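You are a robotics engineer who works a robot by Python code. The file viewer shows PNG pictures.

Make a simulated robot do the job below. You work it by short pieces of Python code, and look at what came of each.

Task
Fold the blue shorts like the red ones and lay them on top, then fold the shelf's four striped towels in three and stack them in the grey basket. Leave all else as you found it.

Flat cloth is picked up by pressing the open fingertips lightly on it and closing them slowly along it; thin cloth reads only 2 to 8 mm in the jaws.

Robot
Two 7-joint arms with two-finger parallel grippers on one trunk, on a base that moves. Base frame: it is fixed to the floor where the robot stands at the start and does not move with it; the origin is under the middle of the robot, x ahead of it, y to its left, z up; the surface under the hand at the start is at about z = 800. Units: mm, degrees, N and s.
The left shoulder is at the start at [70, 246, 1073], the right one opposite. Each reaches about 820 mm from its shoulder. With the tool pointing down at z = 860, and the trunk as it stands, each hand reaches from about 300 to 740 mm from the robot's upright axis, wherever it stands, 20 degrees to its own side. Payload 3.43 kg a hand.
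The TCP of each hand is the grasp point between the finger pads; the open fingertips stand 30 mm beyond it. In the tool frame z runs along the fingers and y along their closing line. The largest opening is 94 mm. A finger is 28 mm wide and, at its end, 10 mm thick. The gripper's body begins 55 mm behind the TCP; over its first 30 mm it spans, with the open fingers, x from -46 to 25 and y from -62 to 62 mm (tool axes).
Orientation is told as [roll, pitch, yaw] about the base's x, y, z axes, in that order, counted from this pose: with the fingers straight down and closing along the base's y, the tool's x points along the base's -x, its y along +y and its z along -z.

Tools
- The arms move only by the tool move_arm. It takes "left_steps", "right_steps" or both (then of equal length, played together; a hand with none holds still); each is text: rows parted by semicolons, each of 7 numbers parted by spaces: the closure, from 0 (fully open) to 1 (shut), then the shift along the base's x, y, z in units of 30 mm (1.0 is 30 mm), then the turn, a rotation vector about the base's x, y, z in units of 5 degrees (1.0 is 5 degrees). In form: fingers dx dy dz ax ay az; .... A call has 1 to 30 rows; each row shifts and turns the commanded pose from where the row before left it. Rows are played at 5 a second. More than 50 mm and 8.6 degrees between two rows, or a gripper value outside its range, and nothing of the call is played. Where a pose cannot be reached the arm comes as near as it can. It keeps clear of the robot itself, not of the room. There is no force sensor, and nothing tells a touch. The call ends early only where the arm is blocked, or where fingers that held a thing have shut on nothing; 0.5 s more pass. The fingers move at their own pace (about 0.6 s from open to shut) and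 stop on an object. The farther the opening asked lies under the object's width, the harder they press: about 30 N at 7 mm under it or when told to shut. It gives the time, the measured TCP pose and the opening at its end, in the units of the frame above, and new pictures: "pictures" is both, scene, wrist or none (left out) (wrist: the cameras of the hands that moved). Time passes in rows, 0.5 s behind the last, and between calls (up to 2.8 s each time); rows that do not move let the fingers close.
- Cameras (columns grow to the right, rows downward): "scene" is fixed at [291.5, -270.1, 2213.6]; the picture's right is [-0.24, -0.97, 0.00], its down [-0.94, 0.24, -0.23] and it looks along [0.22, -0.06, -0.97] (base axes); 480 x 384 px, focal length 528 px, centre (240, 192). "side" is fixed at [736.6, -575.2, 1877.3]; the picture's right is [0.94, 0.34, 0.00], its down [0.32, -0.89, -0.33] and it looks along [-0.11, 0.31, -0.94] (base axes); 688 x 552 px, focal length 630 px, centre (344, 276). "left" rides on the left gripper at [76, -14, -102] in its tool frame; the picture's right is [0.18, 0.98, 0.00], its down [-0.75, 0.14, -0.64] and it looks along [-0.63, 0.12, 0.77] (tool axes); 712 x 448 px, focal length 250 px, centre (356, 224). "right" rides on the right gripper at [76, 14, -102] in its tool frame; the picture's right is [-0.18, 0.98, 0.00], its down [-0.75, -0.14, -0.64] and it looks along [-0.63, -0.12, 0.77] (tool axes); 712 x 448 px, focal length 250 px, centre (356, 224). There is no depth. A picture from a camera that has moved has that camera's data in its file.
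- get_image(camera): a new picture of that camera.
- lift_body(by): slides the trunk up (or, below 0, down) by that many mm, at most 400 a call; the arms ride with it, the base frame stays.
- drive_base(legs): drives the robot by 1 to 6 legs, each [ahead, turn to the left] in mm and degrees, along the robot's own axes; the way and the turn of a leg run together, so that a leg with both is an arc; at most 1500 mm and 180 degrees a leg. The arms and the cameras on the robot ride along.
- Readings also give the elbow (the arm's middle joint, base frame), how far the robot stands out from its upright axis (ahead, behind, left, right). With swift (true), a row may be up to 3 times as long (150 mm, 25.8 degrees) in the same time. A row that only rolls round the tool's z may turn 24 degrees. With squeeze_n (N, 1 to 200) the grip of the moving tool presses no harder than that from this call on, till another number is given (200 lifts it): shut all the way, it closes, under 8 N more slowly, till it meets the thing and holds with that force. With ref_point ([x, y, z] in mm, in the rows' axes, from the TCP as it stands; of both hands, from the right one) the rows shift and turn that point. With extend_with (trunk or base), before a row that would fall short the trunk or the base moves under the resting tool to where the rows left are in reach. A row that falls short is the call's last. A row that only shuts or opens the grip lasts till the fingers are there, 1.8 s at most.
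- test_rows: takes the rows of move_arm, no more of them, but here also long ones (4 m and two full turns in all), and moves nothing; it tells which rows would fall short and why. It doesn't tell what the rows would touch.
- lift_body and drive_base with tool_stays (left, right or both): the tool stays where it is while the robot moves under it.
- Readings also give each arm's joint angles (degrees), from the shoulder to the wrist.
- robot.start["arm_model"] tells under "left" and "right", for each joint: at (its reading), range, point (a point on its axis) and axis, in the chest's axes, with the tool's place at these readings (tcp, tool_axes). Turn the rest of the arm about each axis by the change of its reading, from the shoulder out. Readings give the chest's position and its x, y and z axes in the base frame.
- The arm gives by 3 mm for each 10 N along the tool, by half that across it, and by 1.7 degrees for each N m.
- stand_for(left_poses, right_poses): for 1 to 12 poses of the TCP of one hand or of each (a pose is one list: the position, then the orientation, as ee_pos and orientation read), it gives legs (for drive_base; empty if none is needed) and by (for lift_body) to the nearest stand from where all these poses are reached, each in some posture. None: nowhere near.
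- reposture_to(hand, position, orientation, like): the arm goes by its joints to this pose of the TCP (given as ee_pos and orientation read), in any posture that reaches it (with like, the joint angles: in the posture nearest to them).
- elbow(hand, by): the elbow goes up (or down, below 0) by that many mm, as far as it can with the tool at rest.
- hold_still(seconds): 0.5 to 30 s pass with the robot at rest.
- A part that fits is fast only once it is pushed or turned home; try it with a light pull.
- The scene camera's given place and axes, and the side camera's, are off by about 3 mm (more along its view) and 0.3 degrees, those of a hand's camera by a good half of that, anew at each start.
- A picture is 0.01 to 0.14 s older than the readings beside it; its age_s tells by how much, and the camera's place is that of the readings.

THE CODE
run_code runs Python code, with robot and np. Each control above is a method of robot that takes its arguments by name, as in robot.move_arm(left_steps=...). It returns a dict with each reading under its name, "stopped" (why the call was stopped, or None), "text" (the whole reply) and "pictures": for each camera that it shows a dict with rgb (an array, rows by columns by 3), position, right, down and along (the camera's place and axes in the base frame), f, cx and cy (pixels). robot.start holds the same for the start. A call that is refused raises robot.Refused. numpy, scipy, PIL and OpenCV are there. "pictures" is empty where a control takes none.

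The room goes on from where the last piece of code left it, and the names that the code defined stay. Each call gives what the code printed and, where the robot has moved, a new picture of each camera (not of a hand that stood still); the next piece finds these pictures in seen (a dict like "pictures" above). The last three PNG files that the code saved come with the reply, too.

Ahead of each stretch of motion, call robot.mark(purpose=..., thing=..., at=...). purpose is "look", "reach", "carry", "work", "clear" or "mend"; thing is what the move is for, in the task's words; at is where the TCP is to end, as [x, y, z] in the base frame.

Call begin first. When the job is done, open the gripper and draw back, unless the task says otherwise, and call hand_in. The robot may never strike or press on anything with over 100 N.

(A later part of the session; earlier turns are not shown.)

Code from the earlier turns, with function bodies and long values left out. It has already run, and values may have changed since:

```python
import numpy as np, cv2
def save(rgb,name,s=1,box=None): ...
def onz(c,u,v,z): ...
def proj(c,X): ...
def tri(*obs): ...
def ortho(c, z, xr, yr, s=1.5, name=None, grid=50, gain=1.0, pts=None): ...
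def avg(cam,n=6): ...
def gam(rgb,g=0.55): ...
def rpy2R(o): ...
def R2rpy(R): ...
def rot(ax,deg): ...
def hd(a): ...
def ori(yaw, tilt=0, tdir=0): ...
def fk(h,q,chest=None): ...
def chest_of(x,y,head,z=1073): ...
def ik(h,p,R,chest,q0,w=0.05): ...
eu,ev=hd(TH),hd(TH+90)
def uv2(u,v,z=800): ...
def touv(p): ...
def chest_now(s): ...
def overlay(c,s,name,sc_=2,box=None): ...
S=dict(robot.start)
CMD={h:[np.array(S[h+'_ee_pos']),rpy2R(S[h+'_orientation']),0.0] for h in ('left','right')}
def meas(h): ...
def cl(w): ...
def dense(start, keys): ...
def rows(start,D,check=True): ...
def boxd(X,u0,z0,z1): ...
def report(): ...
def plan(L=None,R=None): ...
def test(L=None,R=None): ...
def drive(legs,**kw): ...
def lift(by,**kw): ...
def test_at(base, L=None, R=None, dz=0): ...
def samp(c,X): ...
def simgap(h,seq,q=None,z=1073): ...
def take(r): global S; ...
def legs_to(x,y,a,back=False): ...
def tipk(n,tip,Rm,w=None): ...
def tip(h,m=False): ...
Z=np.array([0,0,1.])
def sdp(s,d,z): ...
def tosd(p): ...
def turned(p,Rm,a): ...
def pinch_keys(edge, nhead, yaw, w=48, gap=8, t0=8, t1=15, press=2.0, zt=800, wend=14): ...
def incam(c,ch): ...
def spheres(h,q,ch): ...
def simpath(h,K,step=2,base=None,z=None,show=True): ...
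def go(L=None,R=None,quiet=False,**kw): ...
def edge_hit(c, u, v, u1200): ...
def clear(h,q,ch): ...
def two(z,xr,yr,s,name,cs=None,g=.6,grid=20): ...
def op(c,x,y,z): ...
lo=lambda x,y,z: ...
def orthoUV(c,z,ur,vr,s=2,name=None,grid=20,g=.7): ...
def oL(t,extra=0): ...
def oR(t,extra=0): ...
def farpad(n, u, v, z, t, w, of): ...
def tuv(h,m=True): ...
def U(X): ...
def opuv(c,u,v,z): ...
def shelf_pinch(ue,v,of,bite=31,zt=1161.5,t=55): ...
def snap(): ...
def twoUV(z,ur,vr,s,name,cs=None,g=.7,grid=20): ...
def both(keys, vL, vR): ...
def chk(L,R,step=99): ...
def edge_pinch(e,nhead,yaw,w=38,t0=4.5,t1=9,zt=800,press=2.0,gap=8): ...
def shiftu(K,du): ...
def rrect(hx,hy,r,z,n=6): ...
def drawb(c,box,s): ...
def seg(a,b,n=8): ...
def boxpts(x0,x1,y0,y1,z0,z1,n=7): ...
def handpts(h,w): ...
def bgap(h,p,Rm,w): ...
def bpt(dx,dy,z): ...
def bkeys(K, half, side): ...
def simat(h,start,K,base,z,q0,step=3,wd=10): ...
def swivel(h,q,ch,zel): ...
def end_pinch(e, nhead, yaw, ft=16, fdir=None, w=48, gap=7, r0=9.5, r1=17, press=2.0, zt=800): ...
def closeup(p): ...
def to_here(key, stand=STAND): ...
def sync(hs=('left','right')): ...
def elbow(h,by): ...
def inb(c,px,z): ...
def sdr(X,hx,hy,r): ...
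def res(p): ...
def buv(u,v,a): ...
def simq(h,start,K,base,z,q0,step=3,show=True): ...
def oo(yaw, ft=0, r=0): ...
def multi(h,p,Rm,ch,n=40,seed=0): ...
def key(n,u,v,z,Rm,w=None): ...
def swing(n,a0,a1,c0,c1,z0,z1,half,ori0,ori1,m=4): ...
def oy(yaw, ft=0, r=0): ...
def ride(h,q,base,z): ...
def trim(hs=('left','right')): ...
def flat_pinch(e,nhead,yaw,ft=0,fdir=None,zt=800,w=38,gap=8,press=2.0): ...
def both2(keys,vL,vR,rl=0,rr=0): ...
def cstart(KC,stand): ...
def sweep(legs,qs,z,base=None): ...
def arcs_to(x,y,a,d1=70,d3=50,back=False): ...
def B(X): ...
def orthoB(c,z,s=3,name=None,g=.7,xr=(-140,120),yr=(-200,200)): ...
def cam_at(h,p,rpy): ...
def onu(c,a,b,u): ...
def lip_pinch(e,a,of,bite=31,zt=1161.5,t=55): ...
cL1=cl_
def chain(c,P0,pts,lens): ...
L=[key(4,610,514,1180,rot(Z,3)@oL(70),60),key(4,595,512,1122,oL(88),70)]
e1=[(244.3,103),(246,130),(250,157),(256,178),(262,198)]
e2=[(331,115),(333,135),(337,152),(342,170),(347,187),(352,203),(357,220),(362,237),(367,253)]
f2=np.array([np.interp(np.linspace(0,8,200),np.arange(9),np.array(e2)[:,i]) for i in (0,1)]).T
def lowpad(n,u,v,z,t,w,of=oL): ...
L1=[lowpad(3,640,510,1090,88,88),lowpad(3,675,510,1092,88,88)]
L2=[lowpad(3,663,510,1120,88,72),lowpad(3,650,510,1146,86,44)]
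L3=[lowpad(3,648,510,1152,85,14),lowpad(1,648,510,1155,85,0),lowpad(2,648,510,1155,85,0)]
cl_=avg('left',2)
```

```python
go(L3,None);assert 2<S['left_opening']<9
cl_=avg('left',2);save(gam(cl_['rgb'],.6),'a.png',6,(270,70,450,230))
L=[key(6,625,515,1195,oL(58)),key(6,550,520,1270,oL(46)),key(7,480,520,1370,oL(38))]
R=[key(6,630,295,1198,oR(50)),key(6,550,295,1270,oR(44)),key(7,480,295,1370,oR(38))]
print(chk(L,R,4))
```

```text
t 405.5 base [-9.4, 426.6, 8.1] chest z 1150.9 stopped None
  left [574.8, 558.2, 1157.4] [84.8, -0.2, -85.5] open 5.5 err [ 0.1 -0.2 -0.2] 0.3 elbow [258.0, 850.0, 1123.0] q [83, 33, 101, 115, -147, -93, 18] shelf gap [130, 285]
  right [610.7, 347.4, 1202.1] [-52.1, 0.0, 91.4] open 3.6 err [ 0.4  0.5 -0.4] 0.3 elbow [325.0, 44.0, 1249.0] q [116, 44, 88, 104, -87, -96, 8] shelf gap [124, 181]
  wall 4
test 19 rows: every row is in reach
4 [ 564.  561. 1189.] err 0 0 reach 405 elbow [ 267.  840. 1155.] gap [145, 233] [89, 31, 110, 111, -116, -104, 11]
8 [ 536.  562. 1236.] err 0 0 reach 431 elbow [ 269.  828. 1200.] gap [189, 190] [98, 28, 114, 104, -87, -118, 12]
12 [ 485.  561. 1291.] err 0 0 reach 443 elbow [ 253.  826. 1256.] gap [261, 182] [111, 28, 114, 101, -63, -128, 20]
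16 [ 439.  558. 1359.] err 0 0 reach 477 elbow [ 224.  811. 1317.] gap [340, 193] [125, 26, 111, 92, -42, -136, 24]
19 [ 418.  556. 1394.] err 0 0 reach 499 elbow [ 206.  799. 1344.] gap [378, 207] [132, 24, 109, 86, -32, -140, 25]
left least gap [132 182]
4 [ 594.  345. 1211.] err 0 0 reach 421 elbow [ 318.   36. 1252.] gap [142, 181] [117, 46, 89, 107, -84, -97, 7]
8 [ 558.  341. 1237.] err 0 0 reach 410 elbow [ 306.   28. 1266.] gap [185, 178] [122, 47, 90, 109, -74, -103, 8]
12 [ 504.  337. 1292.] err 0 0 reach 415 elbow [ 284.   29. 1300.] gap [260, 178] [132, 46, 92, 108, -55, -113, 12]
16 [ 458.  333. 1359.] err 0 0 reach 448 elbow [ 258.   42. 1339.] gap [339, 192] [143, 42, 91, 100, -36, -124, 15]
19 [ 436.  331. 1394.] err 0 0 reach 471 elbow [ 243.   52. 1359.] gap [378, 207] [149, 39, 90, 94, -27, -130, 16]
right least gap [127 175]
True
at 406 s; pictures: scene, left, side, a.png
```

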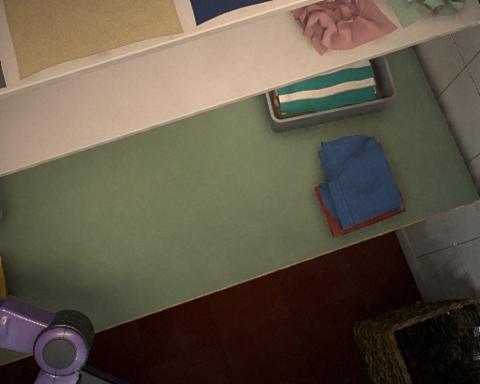

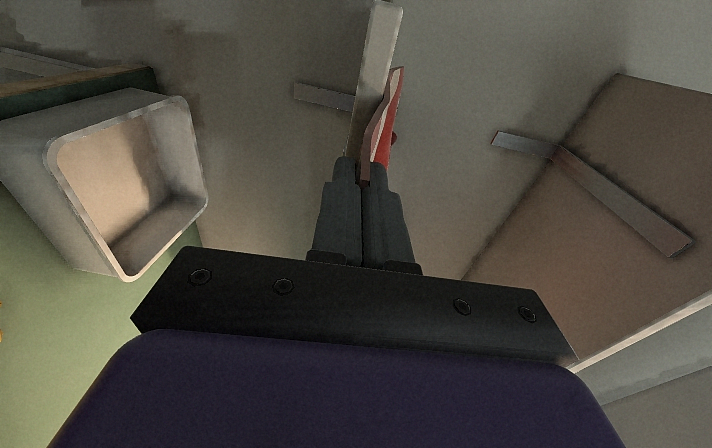

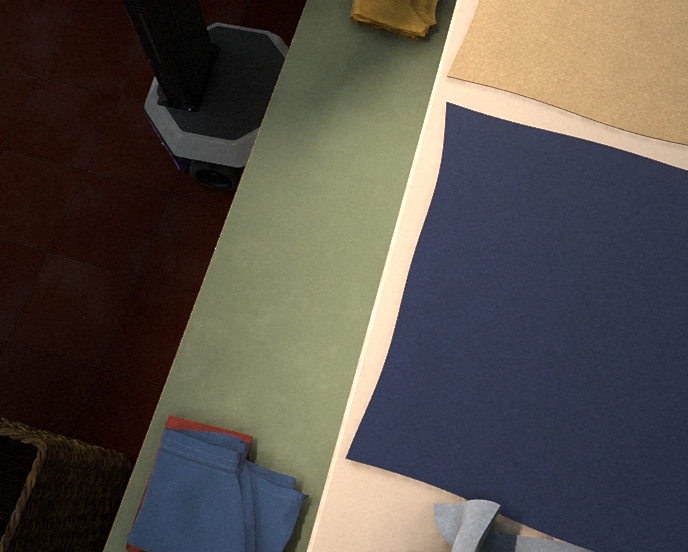

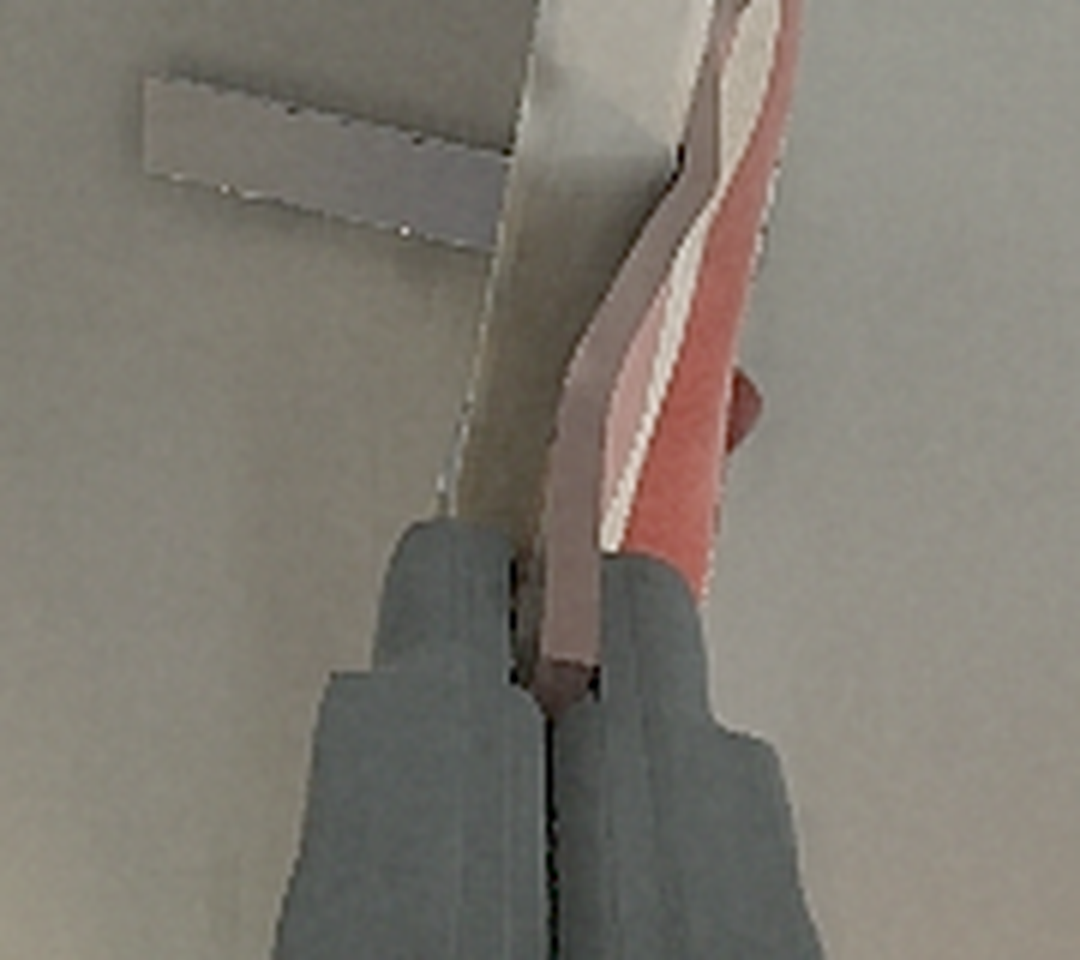

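```python
L=[key(6,640,517,1215,oL(58)),key(6,590,521,1355,oL(48)),key(8,470,521,1380,oL(40))]
R=[key(6,645,295,1222,oR(52)),key(6,590,295,1355,oR(48)),key(8,470,295,1380,oR(40))]
assert chk(L,R,5)
robot.mark(purpose='carry',thing='red striped towel',at=list(uv2(665,-190,1320)))
go(L,R)
```

```text
test 20 rows: every row is in reach
5 [ 572.  564. 1216.] err 0 0 reach 430 elbow [ 272.  830. 1174.] gap [149, 198] [93, 28, 112, 105, -106, -106, 7]
10 [ 543.  565. 1336.] err 0 0 reach 497 elbow [ 269.  794. 1258.] gap [248, 117] [110, 21, 118, 86, -76, -124, 6]
15 [ 476.  562. 1390.] err 0 0 reach 509 elbow [ 238.  790. 1315.] gap [337, 158] [123, 21, 115, 82, -51, -136, 16]
20 [ 407.  556. 1403.] err 0 0 reach 494 elbow [ 198.  802. 1349.] gap [394, 221] [134, 25, 109, 87, -32, -140, 25]
left least gap [131 115]
5 [ 599.  345. 1232.] err 0 0 reach 431 elbow [ 318.   39. 1257.] gap [151, 162] [118, 45, 90, 104, -83, -97, 4]
10 [ 563.  342. 1336.] err 0 0 reach 469 elbow [ 301.   56. 1304.] gap [248, 113] [129, 40, 94, 94, -64, -110, 2]
15 [ 494.  336. 1390.] err 0 0 reach 478 elbow [ 270.   59. 1341.] gap [337, 160] [141, 38, 93, 92, -44, -122, 8]
20 [ 425.  331. 1403.] err 0 0 reach 467 elbow [ 235.   50. 1362.] gap [394, 221] [151, 39, 90, 95, -27, -130, 16]
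right least gap [128 113]
t 410.2 base [-9.4, 426.6, 8.1] chest z 1150.0 stopped None
  left [407.6, 555.5, 1402.5] [39.8, -0.1, -85.4] open 3.1 err [ 0.6 -0.3 -0.5] 0.2 elbow [202.0, 800.0, 1346.0] q [133, 24, 110, 87, -32, -142, 26] shelf gap [393, 220]
  right [425.2, 331.2, 1402.0] [-40.3, 0.0, 94.8] open 3.6 err [-0.1  0.6 -1. ] 0.3 elbow [235.0, 49.0, 1361.0] q [151, 40, 90, 95, -28, -130, 16] shelf gap [393, 222]
  wall 13
at 411 s; pictures: scene, right, left, side
```

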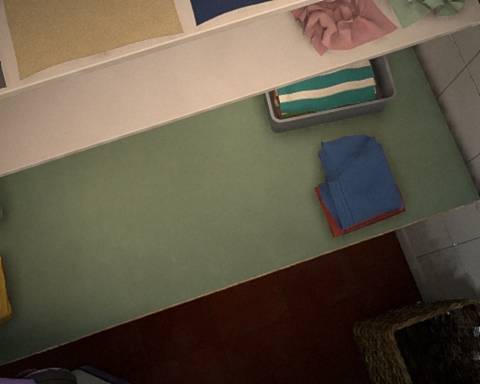

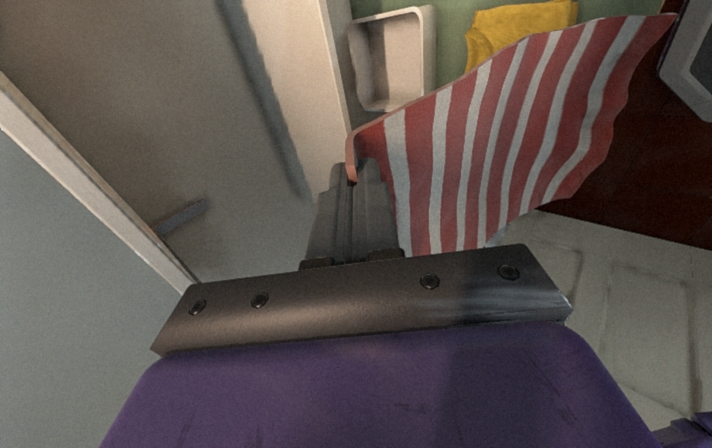

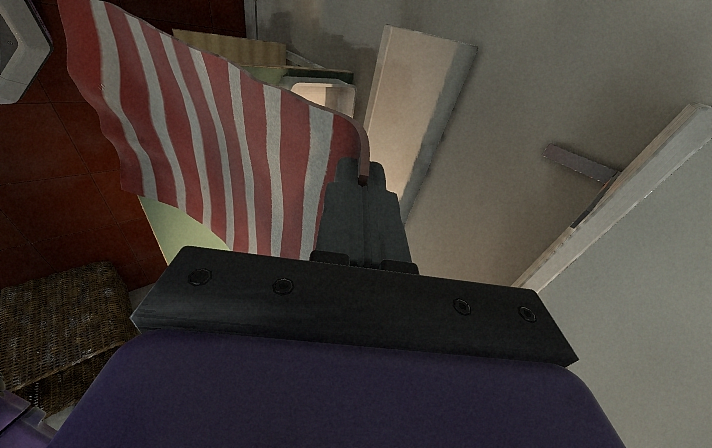

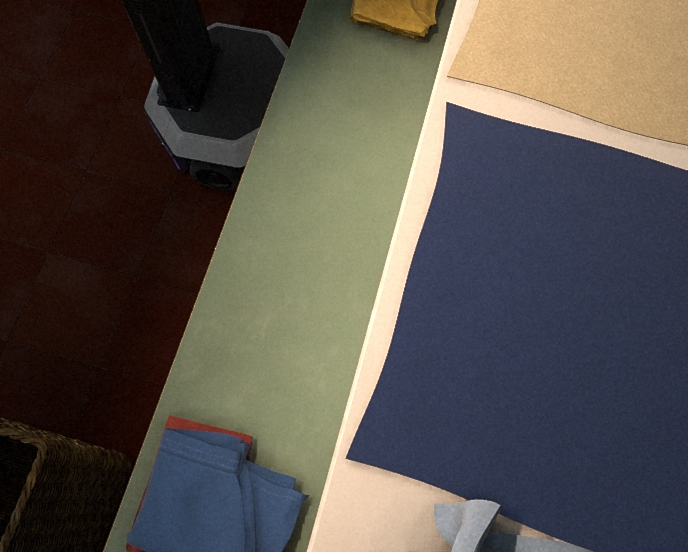

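```python
B2=buv(90,-300,0);legs=arcs_to(*B2,d1=30,d3=50);print(legs)
qs={h:S[h+'_joint angles'] for h in CMD};sweep(legs,qs,1150)
drive(legs)
print(touv(np.array(S['robot x, y, heading'])),tuv('left'),tuv('right'))
```

```text
[[30.0, -92.4], [676.2, 0.0], [50.0, 88.9]]
drive ends [  90. -300.] -0.0 least gaps [202 150 357 166]
t 426.2 base [126.6, -293.0, 5.4] chest z 1150.0 stopped None
  left [551.3, -177.7, 1402.7] [40.0, 0.0, -87.8] open 3.1 err [0. 0. 0.] 0.0 elbow [356.0, 76.0, 1347.0] q [134, 24, 110, 87, -32, -141, 26] shelf gap [312, 137]
  right [559.5, -403.6, 1402.3] [-39.9, -0.1, 92.3] open 3.6 err [0. 0. 0.] 0.0 elbow [356.0, -676.0, 1361.0] q [151, 40, 90, 95, -27, -129, 16] shelf gap [345, 147]
  wall 28
[ 102.43015467 -302.29889748] [ 554.3 -222.6 1379.7] [ 544.2 -448.4 1379.3]
at 427 s; pictures: scene, right, left, side
```

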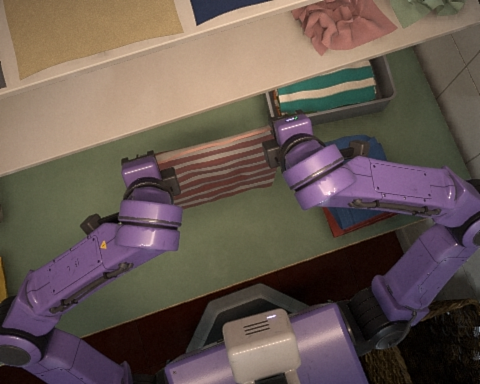

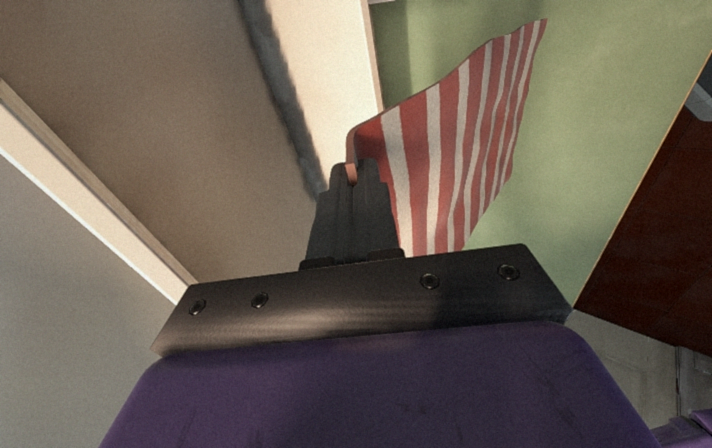

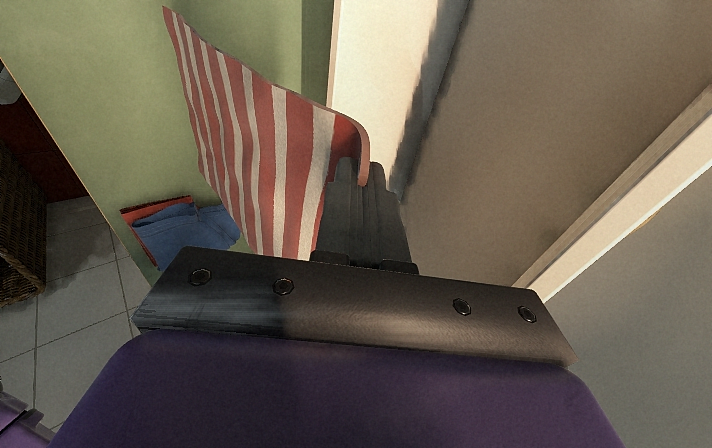

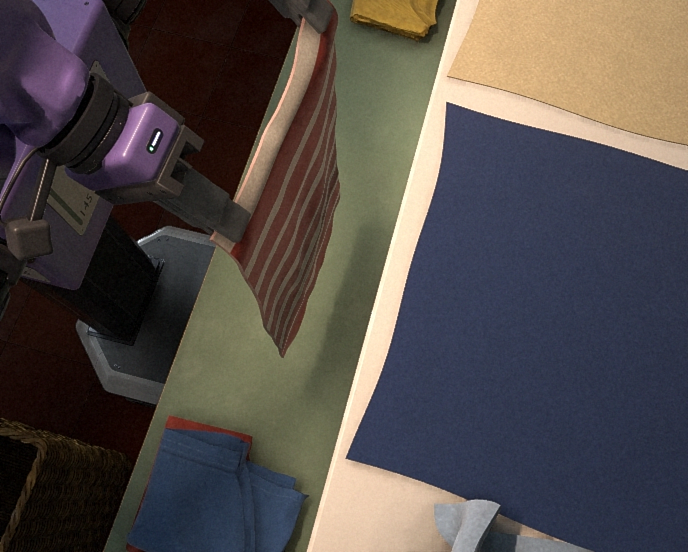

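```python
trim()
vL,vR=-184,-413
L,R=both([(4,605,1328,37,None),(6,672,1296,35,None)],vL,vR)
assert chk(L,R,3)
go(L,R)
sc=avg('scene',3);cl_=avg('left',2);cr_=avg('right',2);sd=avg('side',2)
save(gam(sc['rgb'],.7),'a.png',8,(130,80,270,200))
```

```text
test 10 rows: every row is in reach
3 [ 586. -144. 1364.] err 0 0 reach 484 elbow [ 371.   99. 1316.] gap [283, 99] [126, 29, 110, 90, -37, -140, 23]
6 [ 626. -133. 1338.] err 0 0 reach 494 elbow [ 390.   97. 1292.] gap [242, 68] [119, 28, 112, 87, -44, -138, 19]
9 [ 662. -131. 1323.] err 0 0 reach 512 elbow [ 406.   85. 1276.] gap [211, 47] [115, 25, 114, 82, -51, -136, 13]
10 [ 668. -130. 1321.] err 0 0 reach 515 elbow [ 409.   83. 1274.] gap [206, 44] [114, 25, 114, 81, -52, -136, 12]
left least gap [206  44]
3 [ 603. -372. 1364.] err 0 0 reach 473 elbow [ 390. -657. 1350.] gap [288, 101] [142, 36, 91, 93, -35, -123, 12]
6 [ 646. -361. 1338.] err 0 0 reach 488 elbow [ 414. -643. 1336.] gap [242, 68] [136, 33, 91, 89, -42, -119, 7]
9 [ 680. -359. 1323.] err 0 0 reach 505 elbow [ 430. -631. 1325.] gap [211, 47] [132, 31, 91, 84, -46, -117, 3]
10 [ 686. -359. 1321.] err 0 0 reach 508 elbow [ 433. -629. 1323.] gap [206, 44] [131, 31, 91, 83, -47, -116, 2]
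right least gap [206  44]
t 429.6 base [126.6, -293.0, 5.4] chest z 1149.6 stopped None
  left [667.5, -131.3, 1320.3] [35.0, -0.1, -85.5] open 3.1 err [-0.1 -1.  -0.3] 0.2 elbow [409.0, 83.0, 1273.0] q [114, 25, 114, 81, -52, -136, 12] shelf gap [206, 44]
  right [686.2, -358.7, 1320.1] [-35.1, 0.1, 94.6] open 3.6 err [ 0.1 -0.1 -0.5] 0.1 elbow [432.0, -629.0, 1324.0] q [131, 31, 90, 83, -47, -116, 2] shelf gap [206, 45]
  wall 5
at 433 s; pictures: scene, right, left, side, a.png
```

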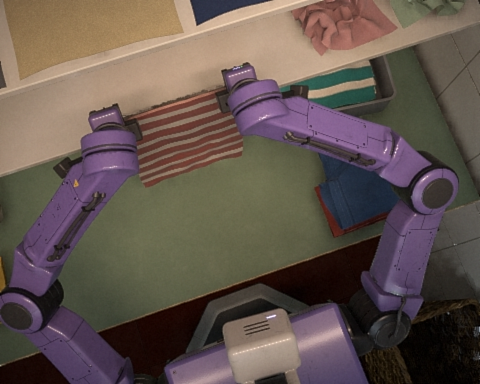

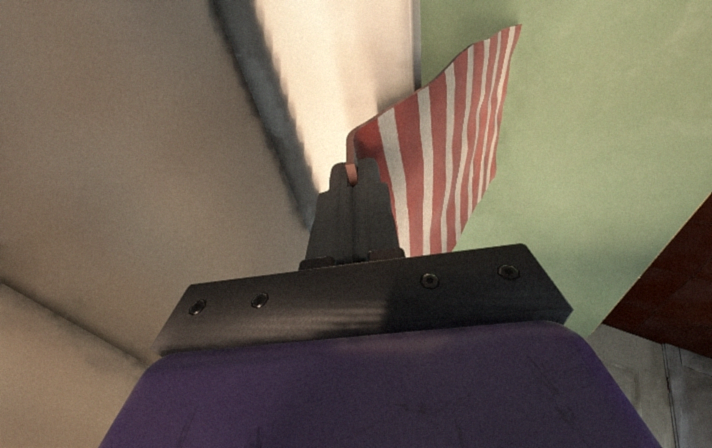

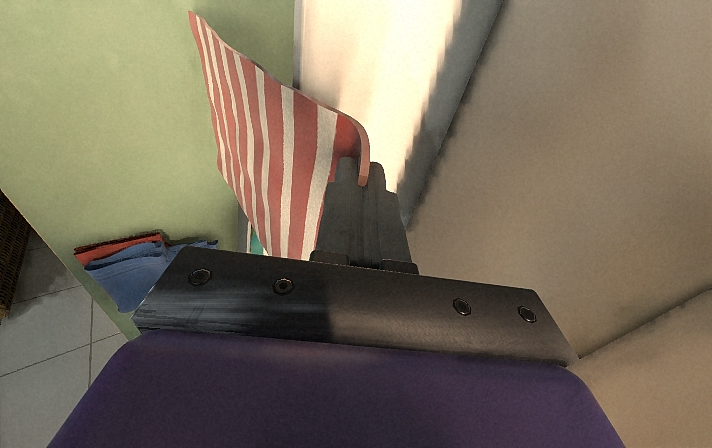

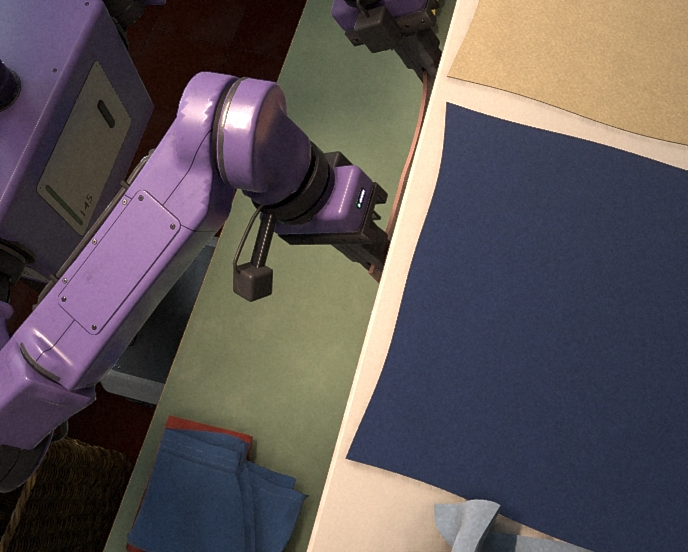

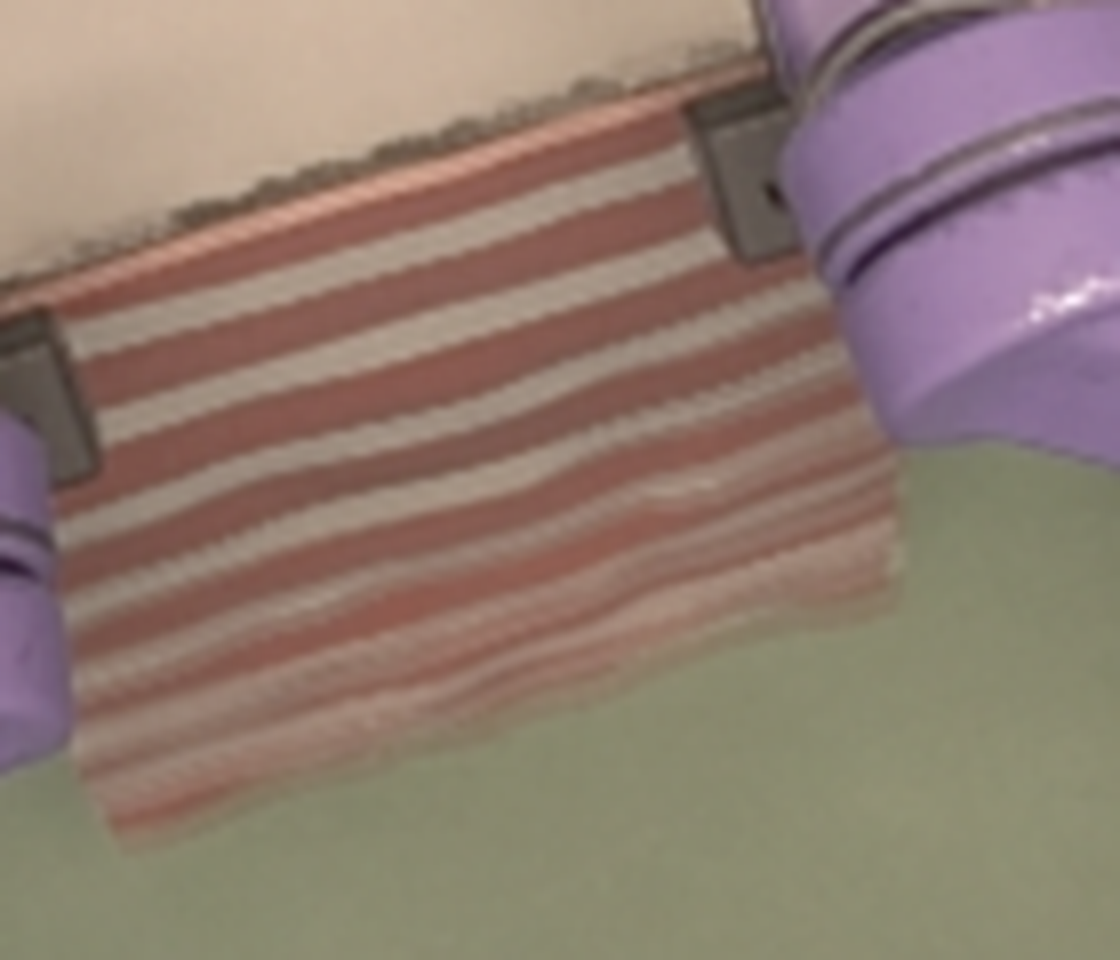

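```python
L,R=both([(3,680,1266,35,None),(2,647,1245,34,None),(2,594,1212,29,None),(3,529,1158,20,None),(4,448,1084,6,None),(4,385,1020,-11,None)],vL,vR)
assert chk(L,R,6)
go(L,R)
sc=avg('scene',4);sd=avg('side',4)
twoUV(803,(300,760),(-520,-80),1.7,'a.png')
```

```text
test 18 rows: every row is in reach
6 [ 618. -134. 1255.] err 0 0 reach 448 elbow [ 394.  123. 1253.] gap [178, 120] [111, 34, 110, 100, -47, -133, 22]
12 [ 494. -144. 1150.] err 0 0 reach 351 elbow [ 365.  163. 1241.] gap [184, 229] [112, 44, 103, 123, -29, -128, 36]
18 [ 404. -152. 1049.] err 0 0 reach 302 elbow [ 367.  176. 1194.] gap [217, 299] [101, 47, 97, 134, -23, -119, 38]
left least gap [175  47]
6 [ 637. -363. 1255.] err 0 0 reach 441 elbow [ 422. -667. 1309.] gap [178, 120] [131, 39, 88, 102, -45, -113, 11]
12 [ 512. -373. 1150.] err 0 0 reach 343 elbow [ 404. -703. 1294.] gap [184, 229] [132, 47, 83, 125, -30, -111, 24]
18 [ 423. -380. 1049.] err 0 0 reach 293 elbow [ 422. -710. 1258.] gap [217, 300] [123, 49, 77, 136, -23, -103, 25]
right least gap [175  47]
t 436.9 base [126.6, -293.0, 5.4] chest z 1150.2 stopped None
  left [403.7, -151.7, 1049.4] [-10.9, -0.2, -85.0] open 3.1 err [-0.7  0.  -0. ] 0.4 elbow [367.0, 177.0, 1192.0] q [100, 48, 98, 134, -23, -119, 39] shelf gap [218, 300]
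  right [422.4, -379.8, 1049.5] [10.9, 0.1, 94.7] open 3.6 err [-0.5  0.2  0.1] 0.2 elbow [423.0, -710.0, 1255.0] q [122, 50, 78, 136, -23, -104, 26] shelf gap [217, 300]
  wall 9
at 438 s; pictures: scene, right, left, side, a.png
```

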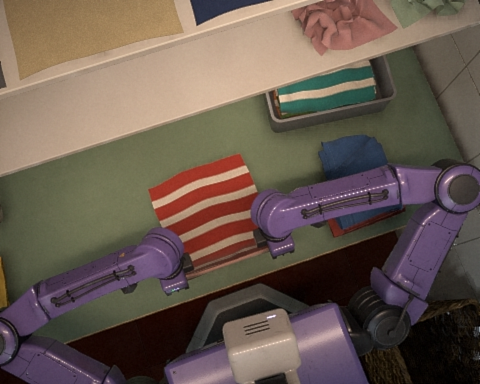

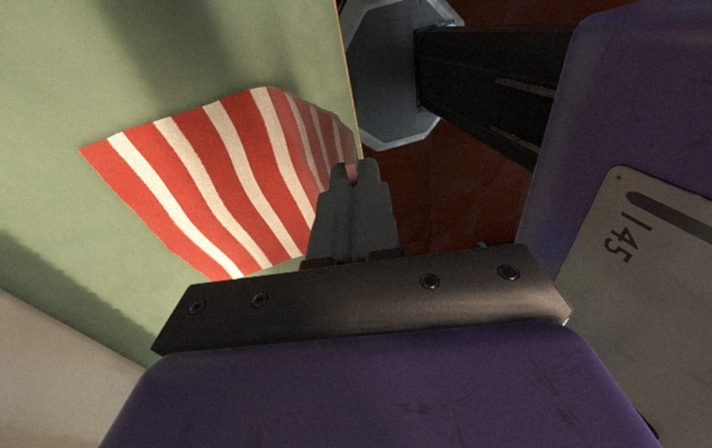

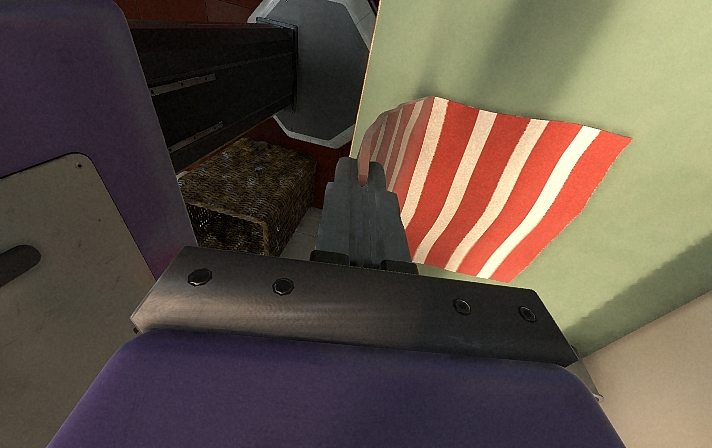

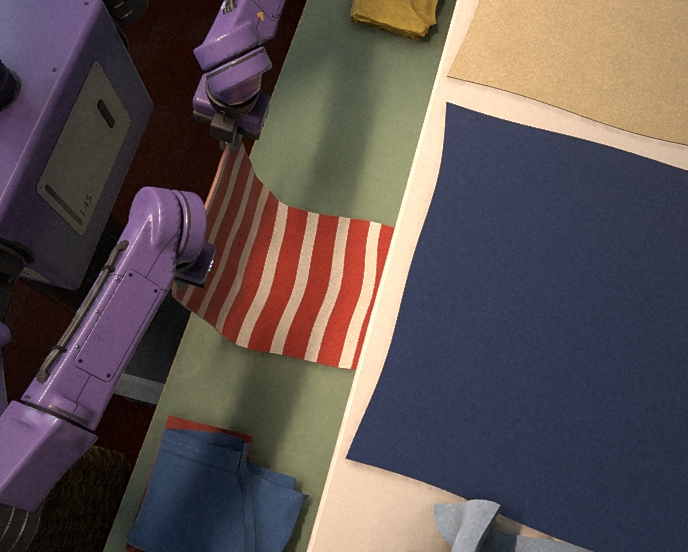

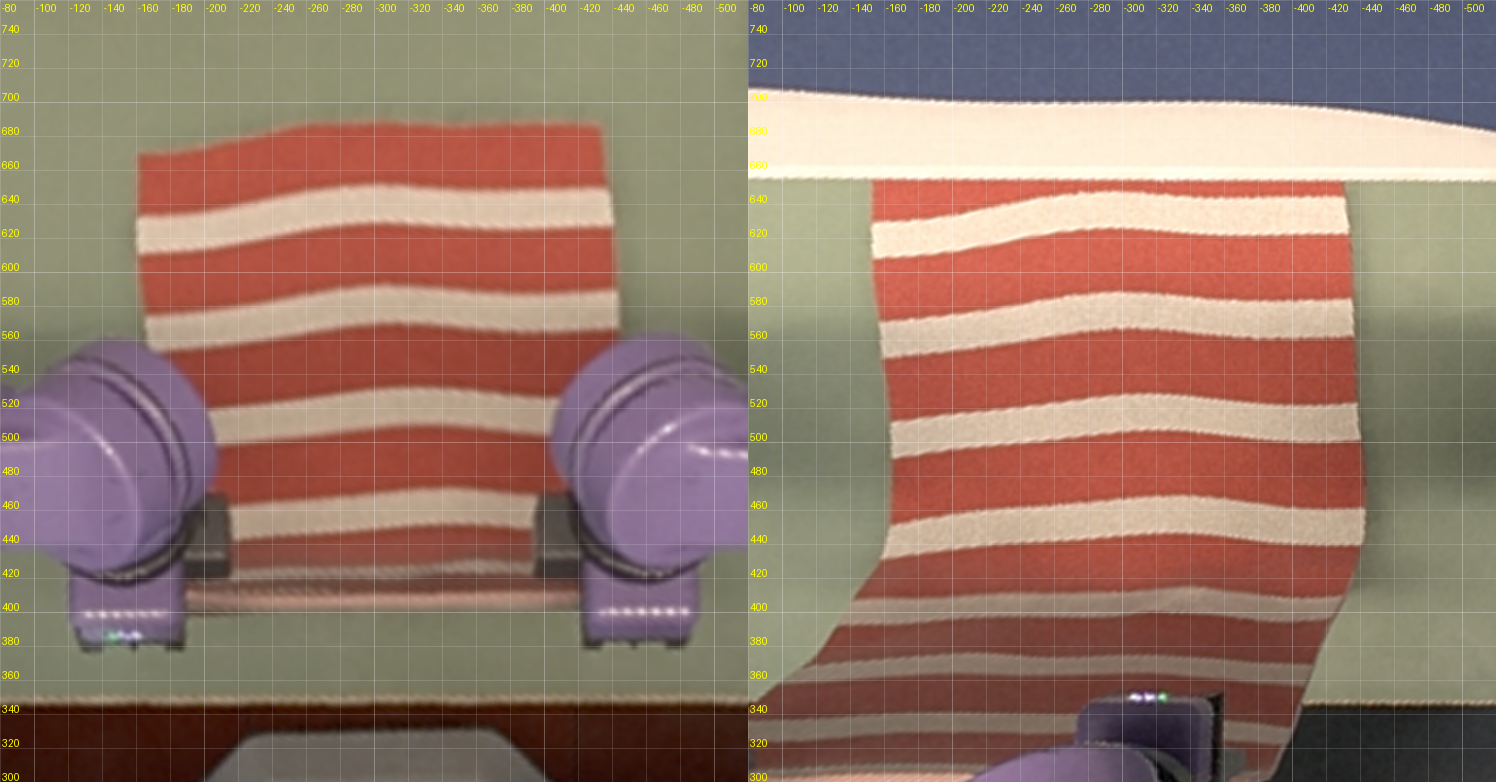

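```python
import linecache
ks=sorted((k for k in linecache.cache if k.startswith('code')),key=lambda s:int(s[4:]))
print(ks[-20:])
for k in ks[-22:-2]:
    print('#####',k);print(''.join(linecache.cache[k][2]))
sc=avg('scene');sd=avg('side')
twoUV(806,(320,720),(-520,-80),1.7,'a.png')
report()
```

```text
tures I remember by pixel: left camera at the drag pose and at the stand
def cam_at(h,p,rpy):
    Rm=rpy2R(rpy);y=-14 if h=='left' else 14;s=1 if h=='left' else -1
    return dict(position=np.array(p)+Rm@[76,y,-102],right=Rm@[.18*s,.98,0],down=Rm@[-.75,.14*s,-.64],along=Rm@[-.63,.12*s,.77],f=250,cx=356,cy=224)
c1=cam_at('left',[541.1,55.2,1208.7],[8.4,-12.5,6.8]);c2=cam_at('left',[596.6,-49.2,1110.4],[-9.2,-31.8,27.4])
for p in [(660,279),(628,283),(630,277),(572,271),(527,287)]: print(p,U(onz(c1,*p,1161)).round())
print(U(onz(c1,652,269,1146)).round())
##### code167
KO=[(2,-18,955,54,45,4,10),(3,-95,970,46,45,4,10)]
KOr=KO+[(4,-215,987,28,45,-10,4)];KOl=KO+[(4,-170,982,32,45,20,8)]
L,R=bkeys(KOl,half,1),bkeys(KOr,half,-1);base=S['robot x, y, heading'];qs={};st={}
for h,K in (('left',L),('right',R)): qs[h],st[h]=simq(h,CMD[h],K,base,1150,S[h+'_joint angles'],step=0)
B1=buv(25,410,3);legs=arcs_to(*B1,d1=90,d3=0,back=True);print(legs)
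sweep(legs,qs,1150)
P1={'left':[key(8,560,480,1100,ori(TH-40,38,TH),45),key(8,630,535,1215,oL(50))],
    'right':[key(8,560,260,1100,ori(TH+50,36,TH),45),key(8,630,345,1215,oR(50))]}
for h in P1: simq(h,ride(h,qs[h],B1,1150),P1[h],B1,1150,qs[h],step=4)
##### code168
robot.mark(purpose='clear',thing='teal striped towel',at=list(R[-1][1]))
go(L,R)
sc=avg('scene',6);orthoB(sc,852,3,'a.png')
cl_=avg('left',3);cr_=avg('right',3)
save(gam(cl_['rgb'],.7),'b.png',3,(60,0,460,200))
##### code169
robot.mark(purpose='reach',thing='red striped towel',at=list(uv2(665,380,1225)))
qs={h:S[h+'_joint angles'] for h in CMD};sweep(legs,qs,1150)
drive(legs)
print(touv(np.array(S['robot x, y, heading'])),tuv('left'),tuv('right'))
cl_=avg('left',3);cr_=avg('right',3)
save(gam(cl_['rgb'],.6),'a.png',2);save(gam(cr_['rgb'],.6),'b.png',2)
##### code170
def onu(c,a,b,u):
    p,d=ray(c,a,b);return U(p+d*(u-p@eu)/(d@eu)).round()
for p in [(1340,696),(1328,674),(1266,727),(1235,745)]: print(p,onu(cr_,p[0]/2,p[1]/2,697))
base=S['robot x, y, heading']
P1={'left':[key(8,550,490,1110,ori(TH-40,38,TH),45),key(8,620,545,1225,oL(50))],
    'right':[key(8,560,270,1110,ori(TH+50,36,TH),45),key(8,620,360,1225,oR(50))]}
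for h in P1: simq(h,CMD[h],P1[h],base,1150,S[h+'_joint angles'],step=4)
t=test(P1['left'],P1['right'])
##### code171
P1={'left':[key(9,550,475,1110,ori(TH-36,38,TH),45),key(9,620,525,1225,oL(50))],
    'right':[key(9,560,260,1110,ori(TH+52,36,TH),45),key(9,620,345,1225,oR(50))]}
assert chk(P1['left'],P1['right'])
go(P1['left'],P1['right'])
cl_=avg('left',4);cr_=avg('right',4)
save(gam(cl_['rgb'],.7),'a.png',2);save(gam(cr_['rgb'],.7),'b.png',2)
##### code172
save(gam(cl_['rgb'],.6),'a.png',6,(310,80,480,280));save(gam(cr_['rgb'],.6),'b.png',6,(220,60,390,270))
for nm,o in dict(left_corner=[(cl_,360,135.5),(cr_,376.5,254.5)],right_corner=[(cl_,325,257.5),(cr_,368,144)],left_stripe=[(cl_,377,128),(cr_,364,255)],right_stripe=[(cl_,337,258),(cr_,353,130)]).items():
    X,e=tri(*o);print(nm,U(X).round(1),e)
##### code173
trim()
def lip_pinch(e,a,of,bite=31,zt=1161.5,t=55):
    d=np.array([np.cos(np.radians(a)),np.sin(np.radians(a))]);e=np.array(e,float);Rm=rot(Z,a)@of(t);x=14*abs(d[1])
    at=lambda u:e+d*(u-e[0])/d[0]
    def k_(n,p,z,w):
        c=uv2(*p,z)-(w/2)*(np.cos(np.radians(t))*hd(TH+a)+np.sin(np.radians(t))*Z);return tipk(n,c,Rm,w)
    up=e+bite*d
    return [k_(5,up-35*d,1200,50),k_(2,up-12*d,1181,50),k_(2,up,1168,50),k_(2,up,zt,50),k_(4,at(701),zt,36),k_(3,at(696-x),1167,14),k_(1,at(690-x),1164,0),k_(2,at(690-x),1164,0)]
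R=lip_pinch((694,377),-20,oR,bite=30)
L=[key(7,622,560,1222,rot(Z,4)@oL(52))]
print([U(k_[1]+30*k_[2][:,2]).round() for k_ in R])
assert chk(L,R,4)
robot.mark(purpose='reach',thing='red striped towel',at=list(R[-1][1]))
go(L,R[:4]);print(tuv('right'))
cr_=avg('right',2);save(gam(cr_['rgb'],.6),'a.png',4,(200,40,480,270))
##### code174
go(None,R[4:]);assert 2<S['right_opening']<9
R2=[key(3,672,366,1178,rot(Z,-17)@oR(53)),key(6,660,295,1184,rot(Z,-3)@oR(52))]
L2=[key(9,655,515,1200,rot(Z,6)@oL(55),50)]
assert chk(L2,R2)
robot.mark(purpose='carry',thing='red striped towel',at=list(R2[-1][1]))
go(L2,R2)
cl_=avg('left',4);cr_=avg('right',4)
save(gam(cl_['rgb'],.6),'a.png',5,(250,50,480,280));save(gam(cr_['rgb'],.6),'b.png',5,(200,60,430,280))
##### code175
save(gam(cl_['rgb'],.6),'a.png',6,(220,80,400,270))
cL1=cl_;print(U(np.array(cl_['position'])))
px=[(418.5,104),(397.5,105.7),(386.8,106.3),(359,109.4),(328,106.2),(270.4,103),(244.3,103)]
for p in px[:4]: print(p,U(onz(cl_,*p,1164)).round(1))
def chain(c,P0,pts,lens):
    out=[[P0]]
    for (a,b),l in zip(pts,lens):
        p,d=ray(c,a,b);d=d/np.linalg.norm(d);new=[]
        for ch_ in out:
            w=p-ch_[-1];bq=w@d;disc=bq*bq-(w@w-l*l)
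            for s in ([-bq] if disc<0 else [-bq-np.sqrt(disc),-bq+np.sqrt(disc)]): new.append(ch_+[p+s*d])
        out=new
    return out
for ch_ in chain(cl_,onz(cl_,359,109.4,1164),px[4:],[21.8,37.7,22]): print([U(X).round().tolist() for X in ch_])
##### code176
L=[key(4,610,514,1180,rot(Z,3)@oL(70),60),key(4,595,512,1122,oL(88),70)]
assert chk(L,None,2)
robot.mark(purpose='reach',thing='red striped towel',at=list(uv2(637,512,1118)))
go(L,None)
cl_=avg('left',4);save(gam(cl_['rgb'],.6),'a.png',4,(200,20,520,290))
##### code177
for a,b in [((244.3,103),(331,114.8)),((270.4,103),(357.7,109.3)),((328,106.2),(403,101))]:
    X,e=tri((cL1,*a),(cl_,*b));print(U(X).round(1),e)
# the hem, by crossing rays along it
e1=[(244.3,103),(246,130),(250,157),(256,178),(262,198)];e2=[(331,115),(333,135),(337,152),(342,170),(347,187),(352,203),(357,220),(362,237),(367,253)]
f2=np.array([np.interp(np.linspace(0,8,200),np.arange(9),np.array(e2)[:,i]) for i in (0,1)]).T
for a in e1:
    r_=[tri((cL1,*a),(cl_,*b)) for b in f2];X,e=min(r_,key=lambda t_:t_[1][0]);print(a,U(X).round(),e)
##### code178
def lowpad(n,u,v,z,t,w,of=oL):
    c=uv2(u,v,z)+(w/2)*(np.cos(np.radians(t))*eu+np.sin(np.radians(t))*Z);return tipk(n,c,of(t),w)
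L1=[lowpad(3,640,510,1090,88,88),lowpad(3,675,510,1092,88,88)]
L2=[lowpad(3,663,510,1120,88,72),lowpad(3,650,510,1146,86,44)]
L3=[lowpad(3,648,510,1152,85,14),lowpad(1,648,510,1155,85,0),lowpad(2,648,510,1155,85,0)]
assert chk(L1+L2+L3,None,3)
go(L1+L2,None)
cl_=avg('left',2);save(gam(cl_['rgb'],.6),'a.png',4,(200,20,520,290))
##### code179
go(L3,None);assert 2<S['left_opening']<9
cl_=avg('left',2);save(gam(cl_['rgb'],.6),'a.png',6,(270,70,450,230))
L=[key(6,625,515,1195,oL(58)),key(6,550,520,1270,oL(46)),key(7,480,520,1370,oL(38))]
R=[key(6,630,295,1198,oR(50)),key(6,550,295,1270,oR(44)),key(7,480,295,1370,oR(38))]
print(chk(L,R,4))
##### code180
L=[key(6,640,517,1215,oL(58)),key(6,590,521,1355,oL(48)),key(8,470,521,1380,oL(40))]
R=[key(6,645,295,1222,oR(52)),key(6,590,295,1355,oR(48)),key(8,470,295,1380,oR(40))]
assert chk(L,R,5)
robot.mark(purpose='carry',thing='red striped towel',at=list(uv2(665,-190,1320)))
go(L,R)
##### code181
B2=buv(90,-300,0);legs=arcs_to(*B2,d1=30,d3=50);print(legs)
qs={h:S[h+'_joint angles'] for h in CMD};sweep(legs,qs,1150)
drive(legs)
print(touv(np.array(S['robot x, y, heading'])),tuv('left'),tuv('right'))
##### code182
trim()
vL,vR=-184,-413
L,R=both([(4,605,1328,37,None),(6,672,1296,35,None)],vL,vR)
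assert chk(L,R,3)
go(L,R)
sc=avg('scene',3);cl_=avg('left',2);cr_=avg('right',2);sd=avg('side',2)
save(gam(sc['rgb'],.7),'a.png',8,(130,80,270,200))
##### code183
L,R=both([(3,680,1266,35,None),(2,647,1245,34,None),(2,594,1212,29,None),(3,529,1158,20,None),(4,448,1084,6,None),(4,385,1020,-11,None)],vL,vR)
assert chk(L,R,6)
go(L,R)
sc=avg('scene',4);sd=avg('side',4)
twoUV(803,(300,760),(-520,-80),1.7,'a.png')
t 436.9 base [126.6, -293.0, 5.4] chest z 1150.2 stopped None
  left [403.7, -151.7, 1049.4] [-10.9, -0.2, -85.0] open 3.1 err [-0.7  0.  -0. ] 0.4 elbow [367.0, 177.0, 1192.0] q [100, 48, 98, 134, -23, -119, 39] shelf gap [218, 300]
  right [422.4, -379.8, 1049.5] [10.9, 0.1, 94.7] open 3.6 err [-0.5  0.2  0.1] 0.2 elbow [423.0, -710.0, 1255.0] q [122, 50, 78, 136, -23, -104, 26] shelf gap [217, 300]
at 438 s; pictures: a.png
```

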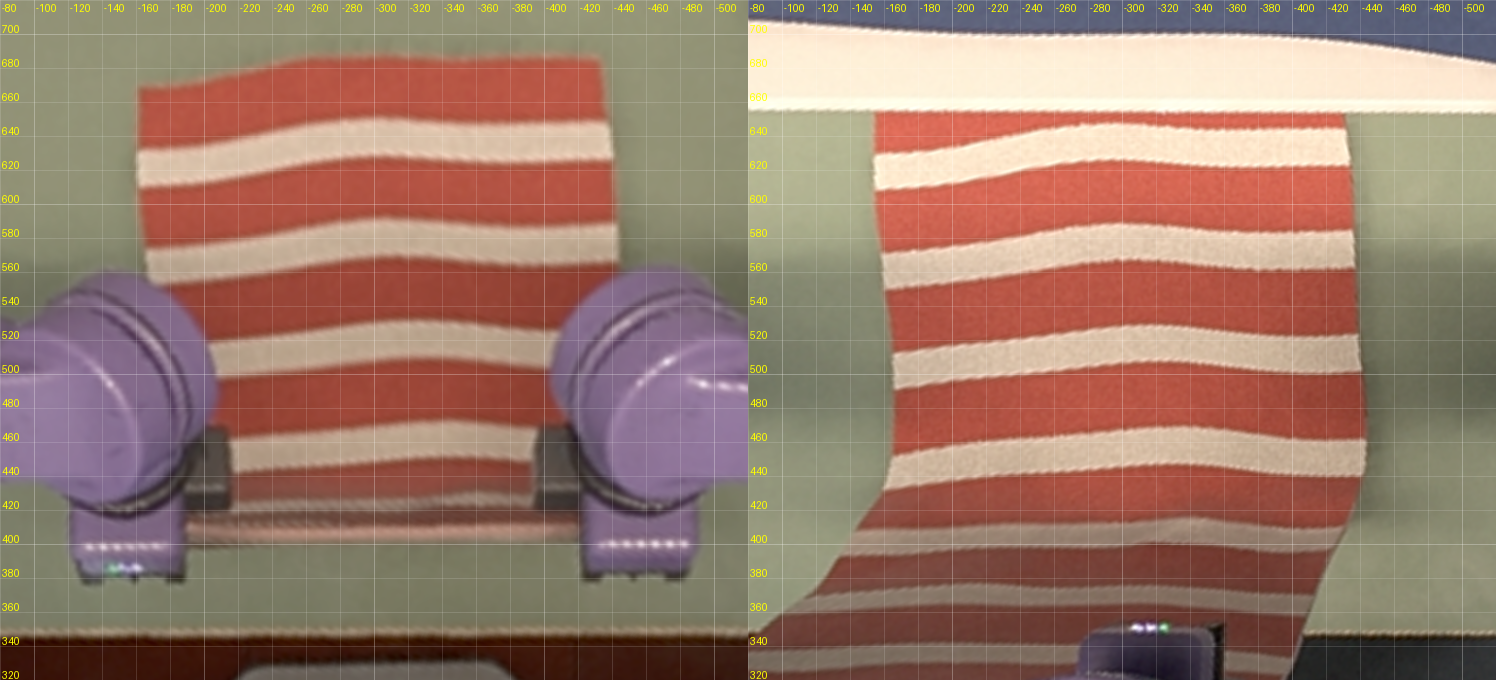

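```python
vL,vR=-189,-420
K=[(4,375,935,-20,None),(2,400,908,-26,None),(3,434,882,-37,None),(3,469,844,-46,None),(2,488,821,-50,None)]
L=both([(4,370,935,-20,None)]+shiftu(K[1:],-11),vL,vR)[0];R=both(K,vL,vR)[1]
assert chk(L,R)
robot.mark(purpose='work',thing='red striped towel',at=list(L[-1][1]))
go(L,R)
sc=avg('scene',4);sd=avg('side',4)
twoUV(806,(320,720),(-520,-80),1.7,'a.png')
```

```text
test 14 rows: every row is in reach
14 [ 514. -148.  840.] err 0 0 reach 529 elbow [ 426.   82. 1066.] gap [138, 415] [73, 25, 83, 76, -15, -132, 11]
left least gap [109 308]
14 [ 543. -377.  840.] err 0 0 reach 528 elbow [ 502. -600. 1114.] gap [121, 363] [85, 25, 65, 76, -10, -120, -4]
right least gap [101 308]
t 441.0 base [126.6, -293.0, 5.4] chest z 1150.7 stopped None
  left [513.2, -148.1, 840.6] [-49.9, -0.1, -84.9] open 3.1 err [-0.5 -0.3  0.3] 0.5 elbow [424.9, 84.0, 1067.0] q [73, 25, 83, 76, -15, -132, 10] shelf gap [138, 415]
  right [542.7, -377.2, 840.4] [49.9, -0.2, 94.6] open 3.6 err [-0.6 -0.   0.1] 0.2 elbow [503.0, -599.0, 1118.0] q [86, 25, 64, 77, -9, -118, -5] shelf gap [120, 359]
  wall 9
at 441 s; pictures: scene, right, left, side, a.png
```

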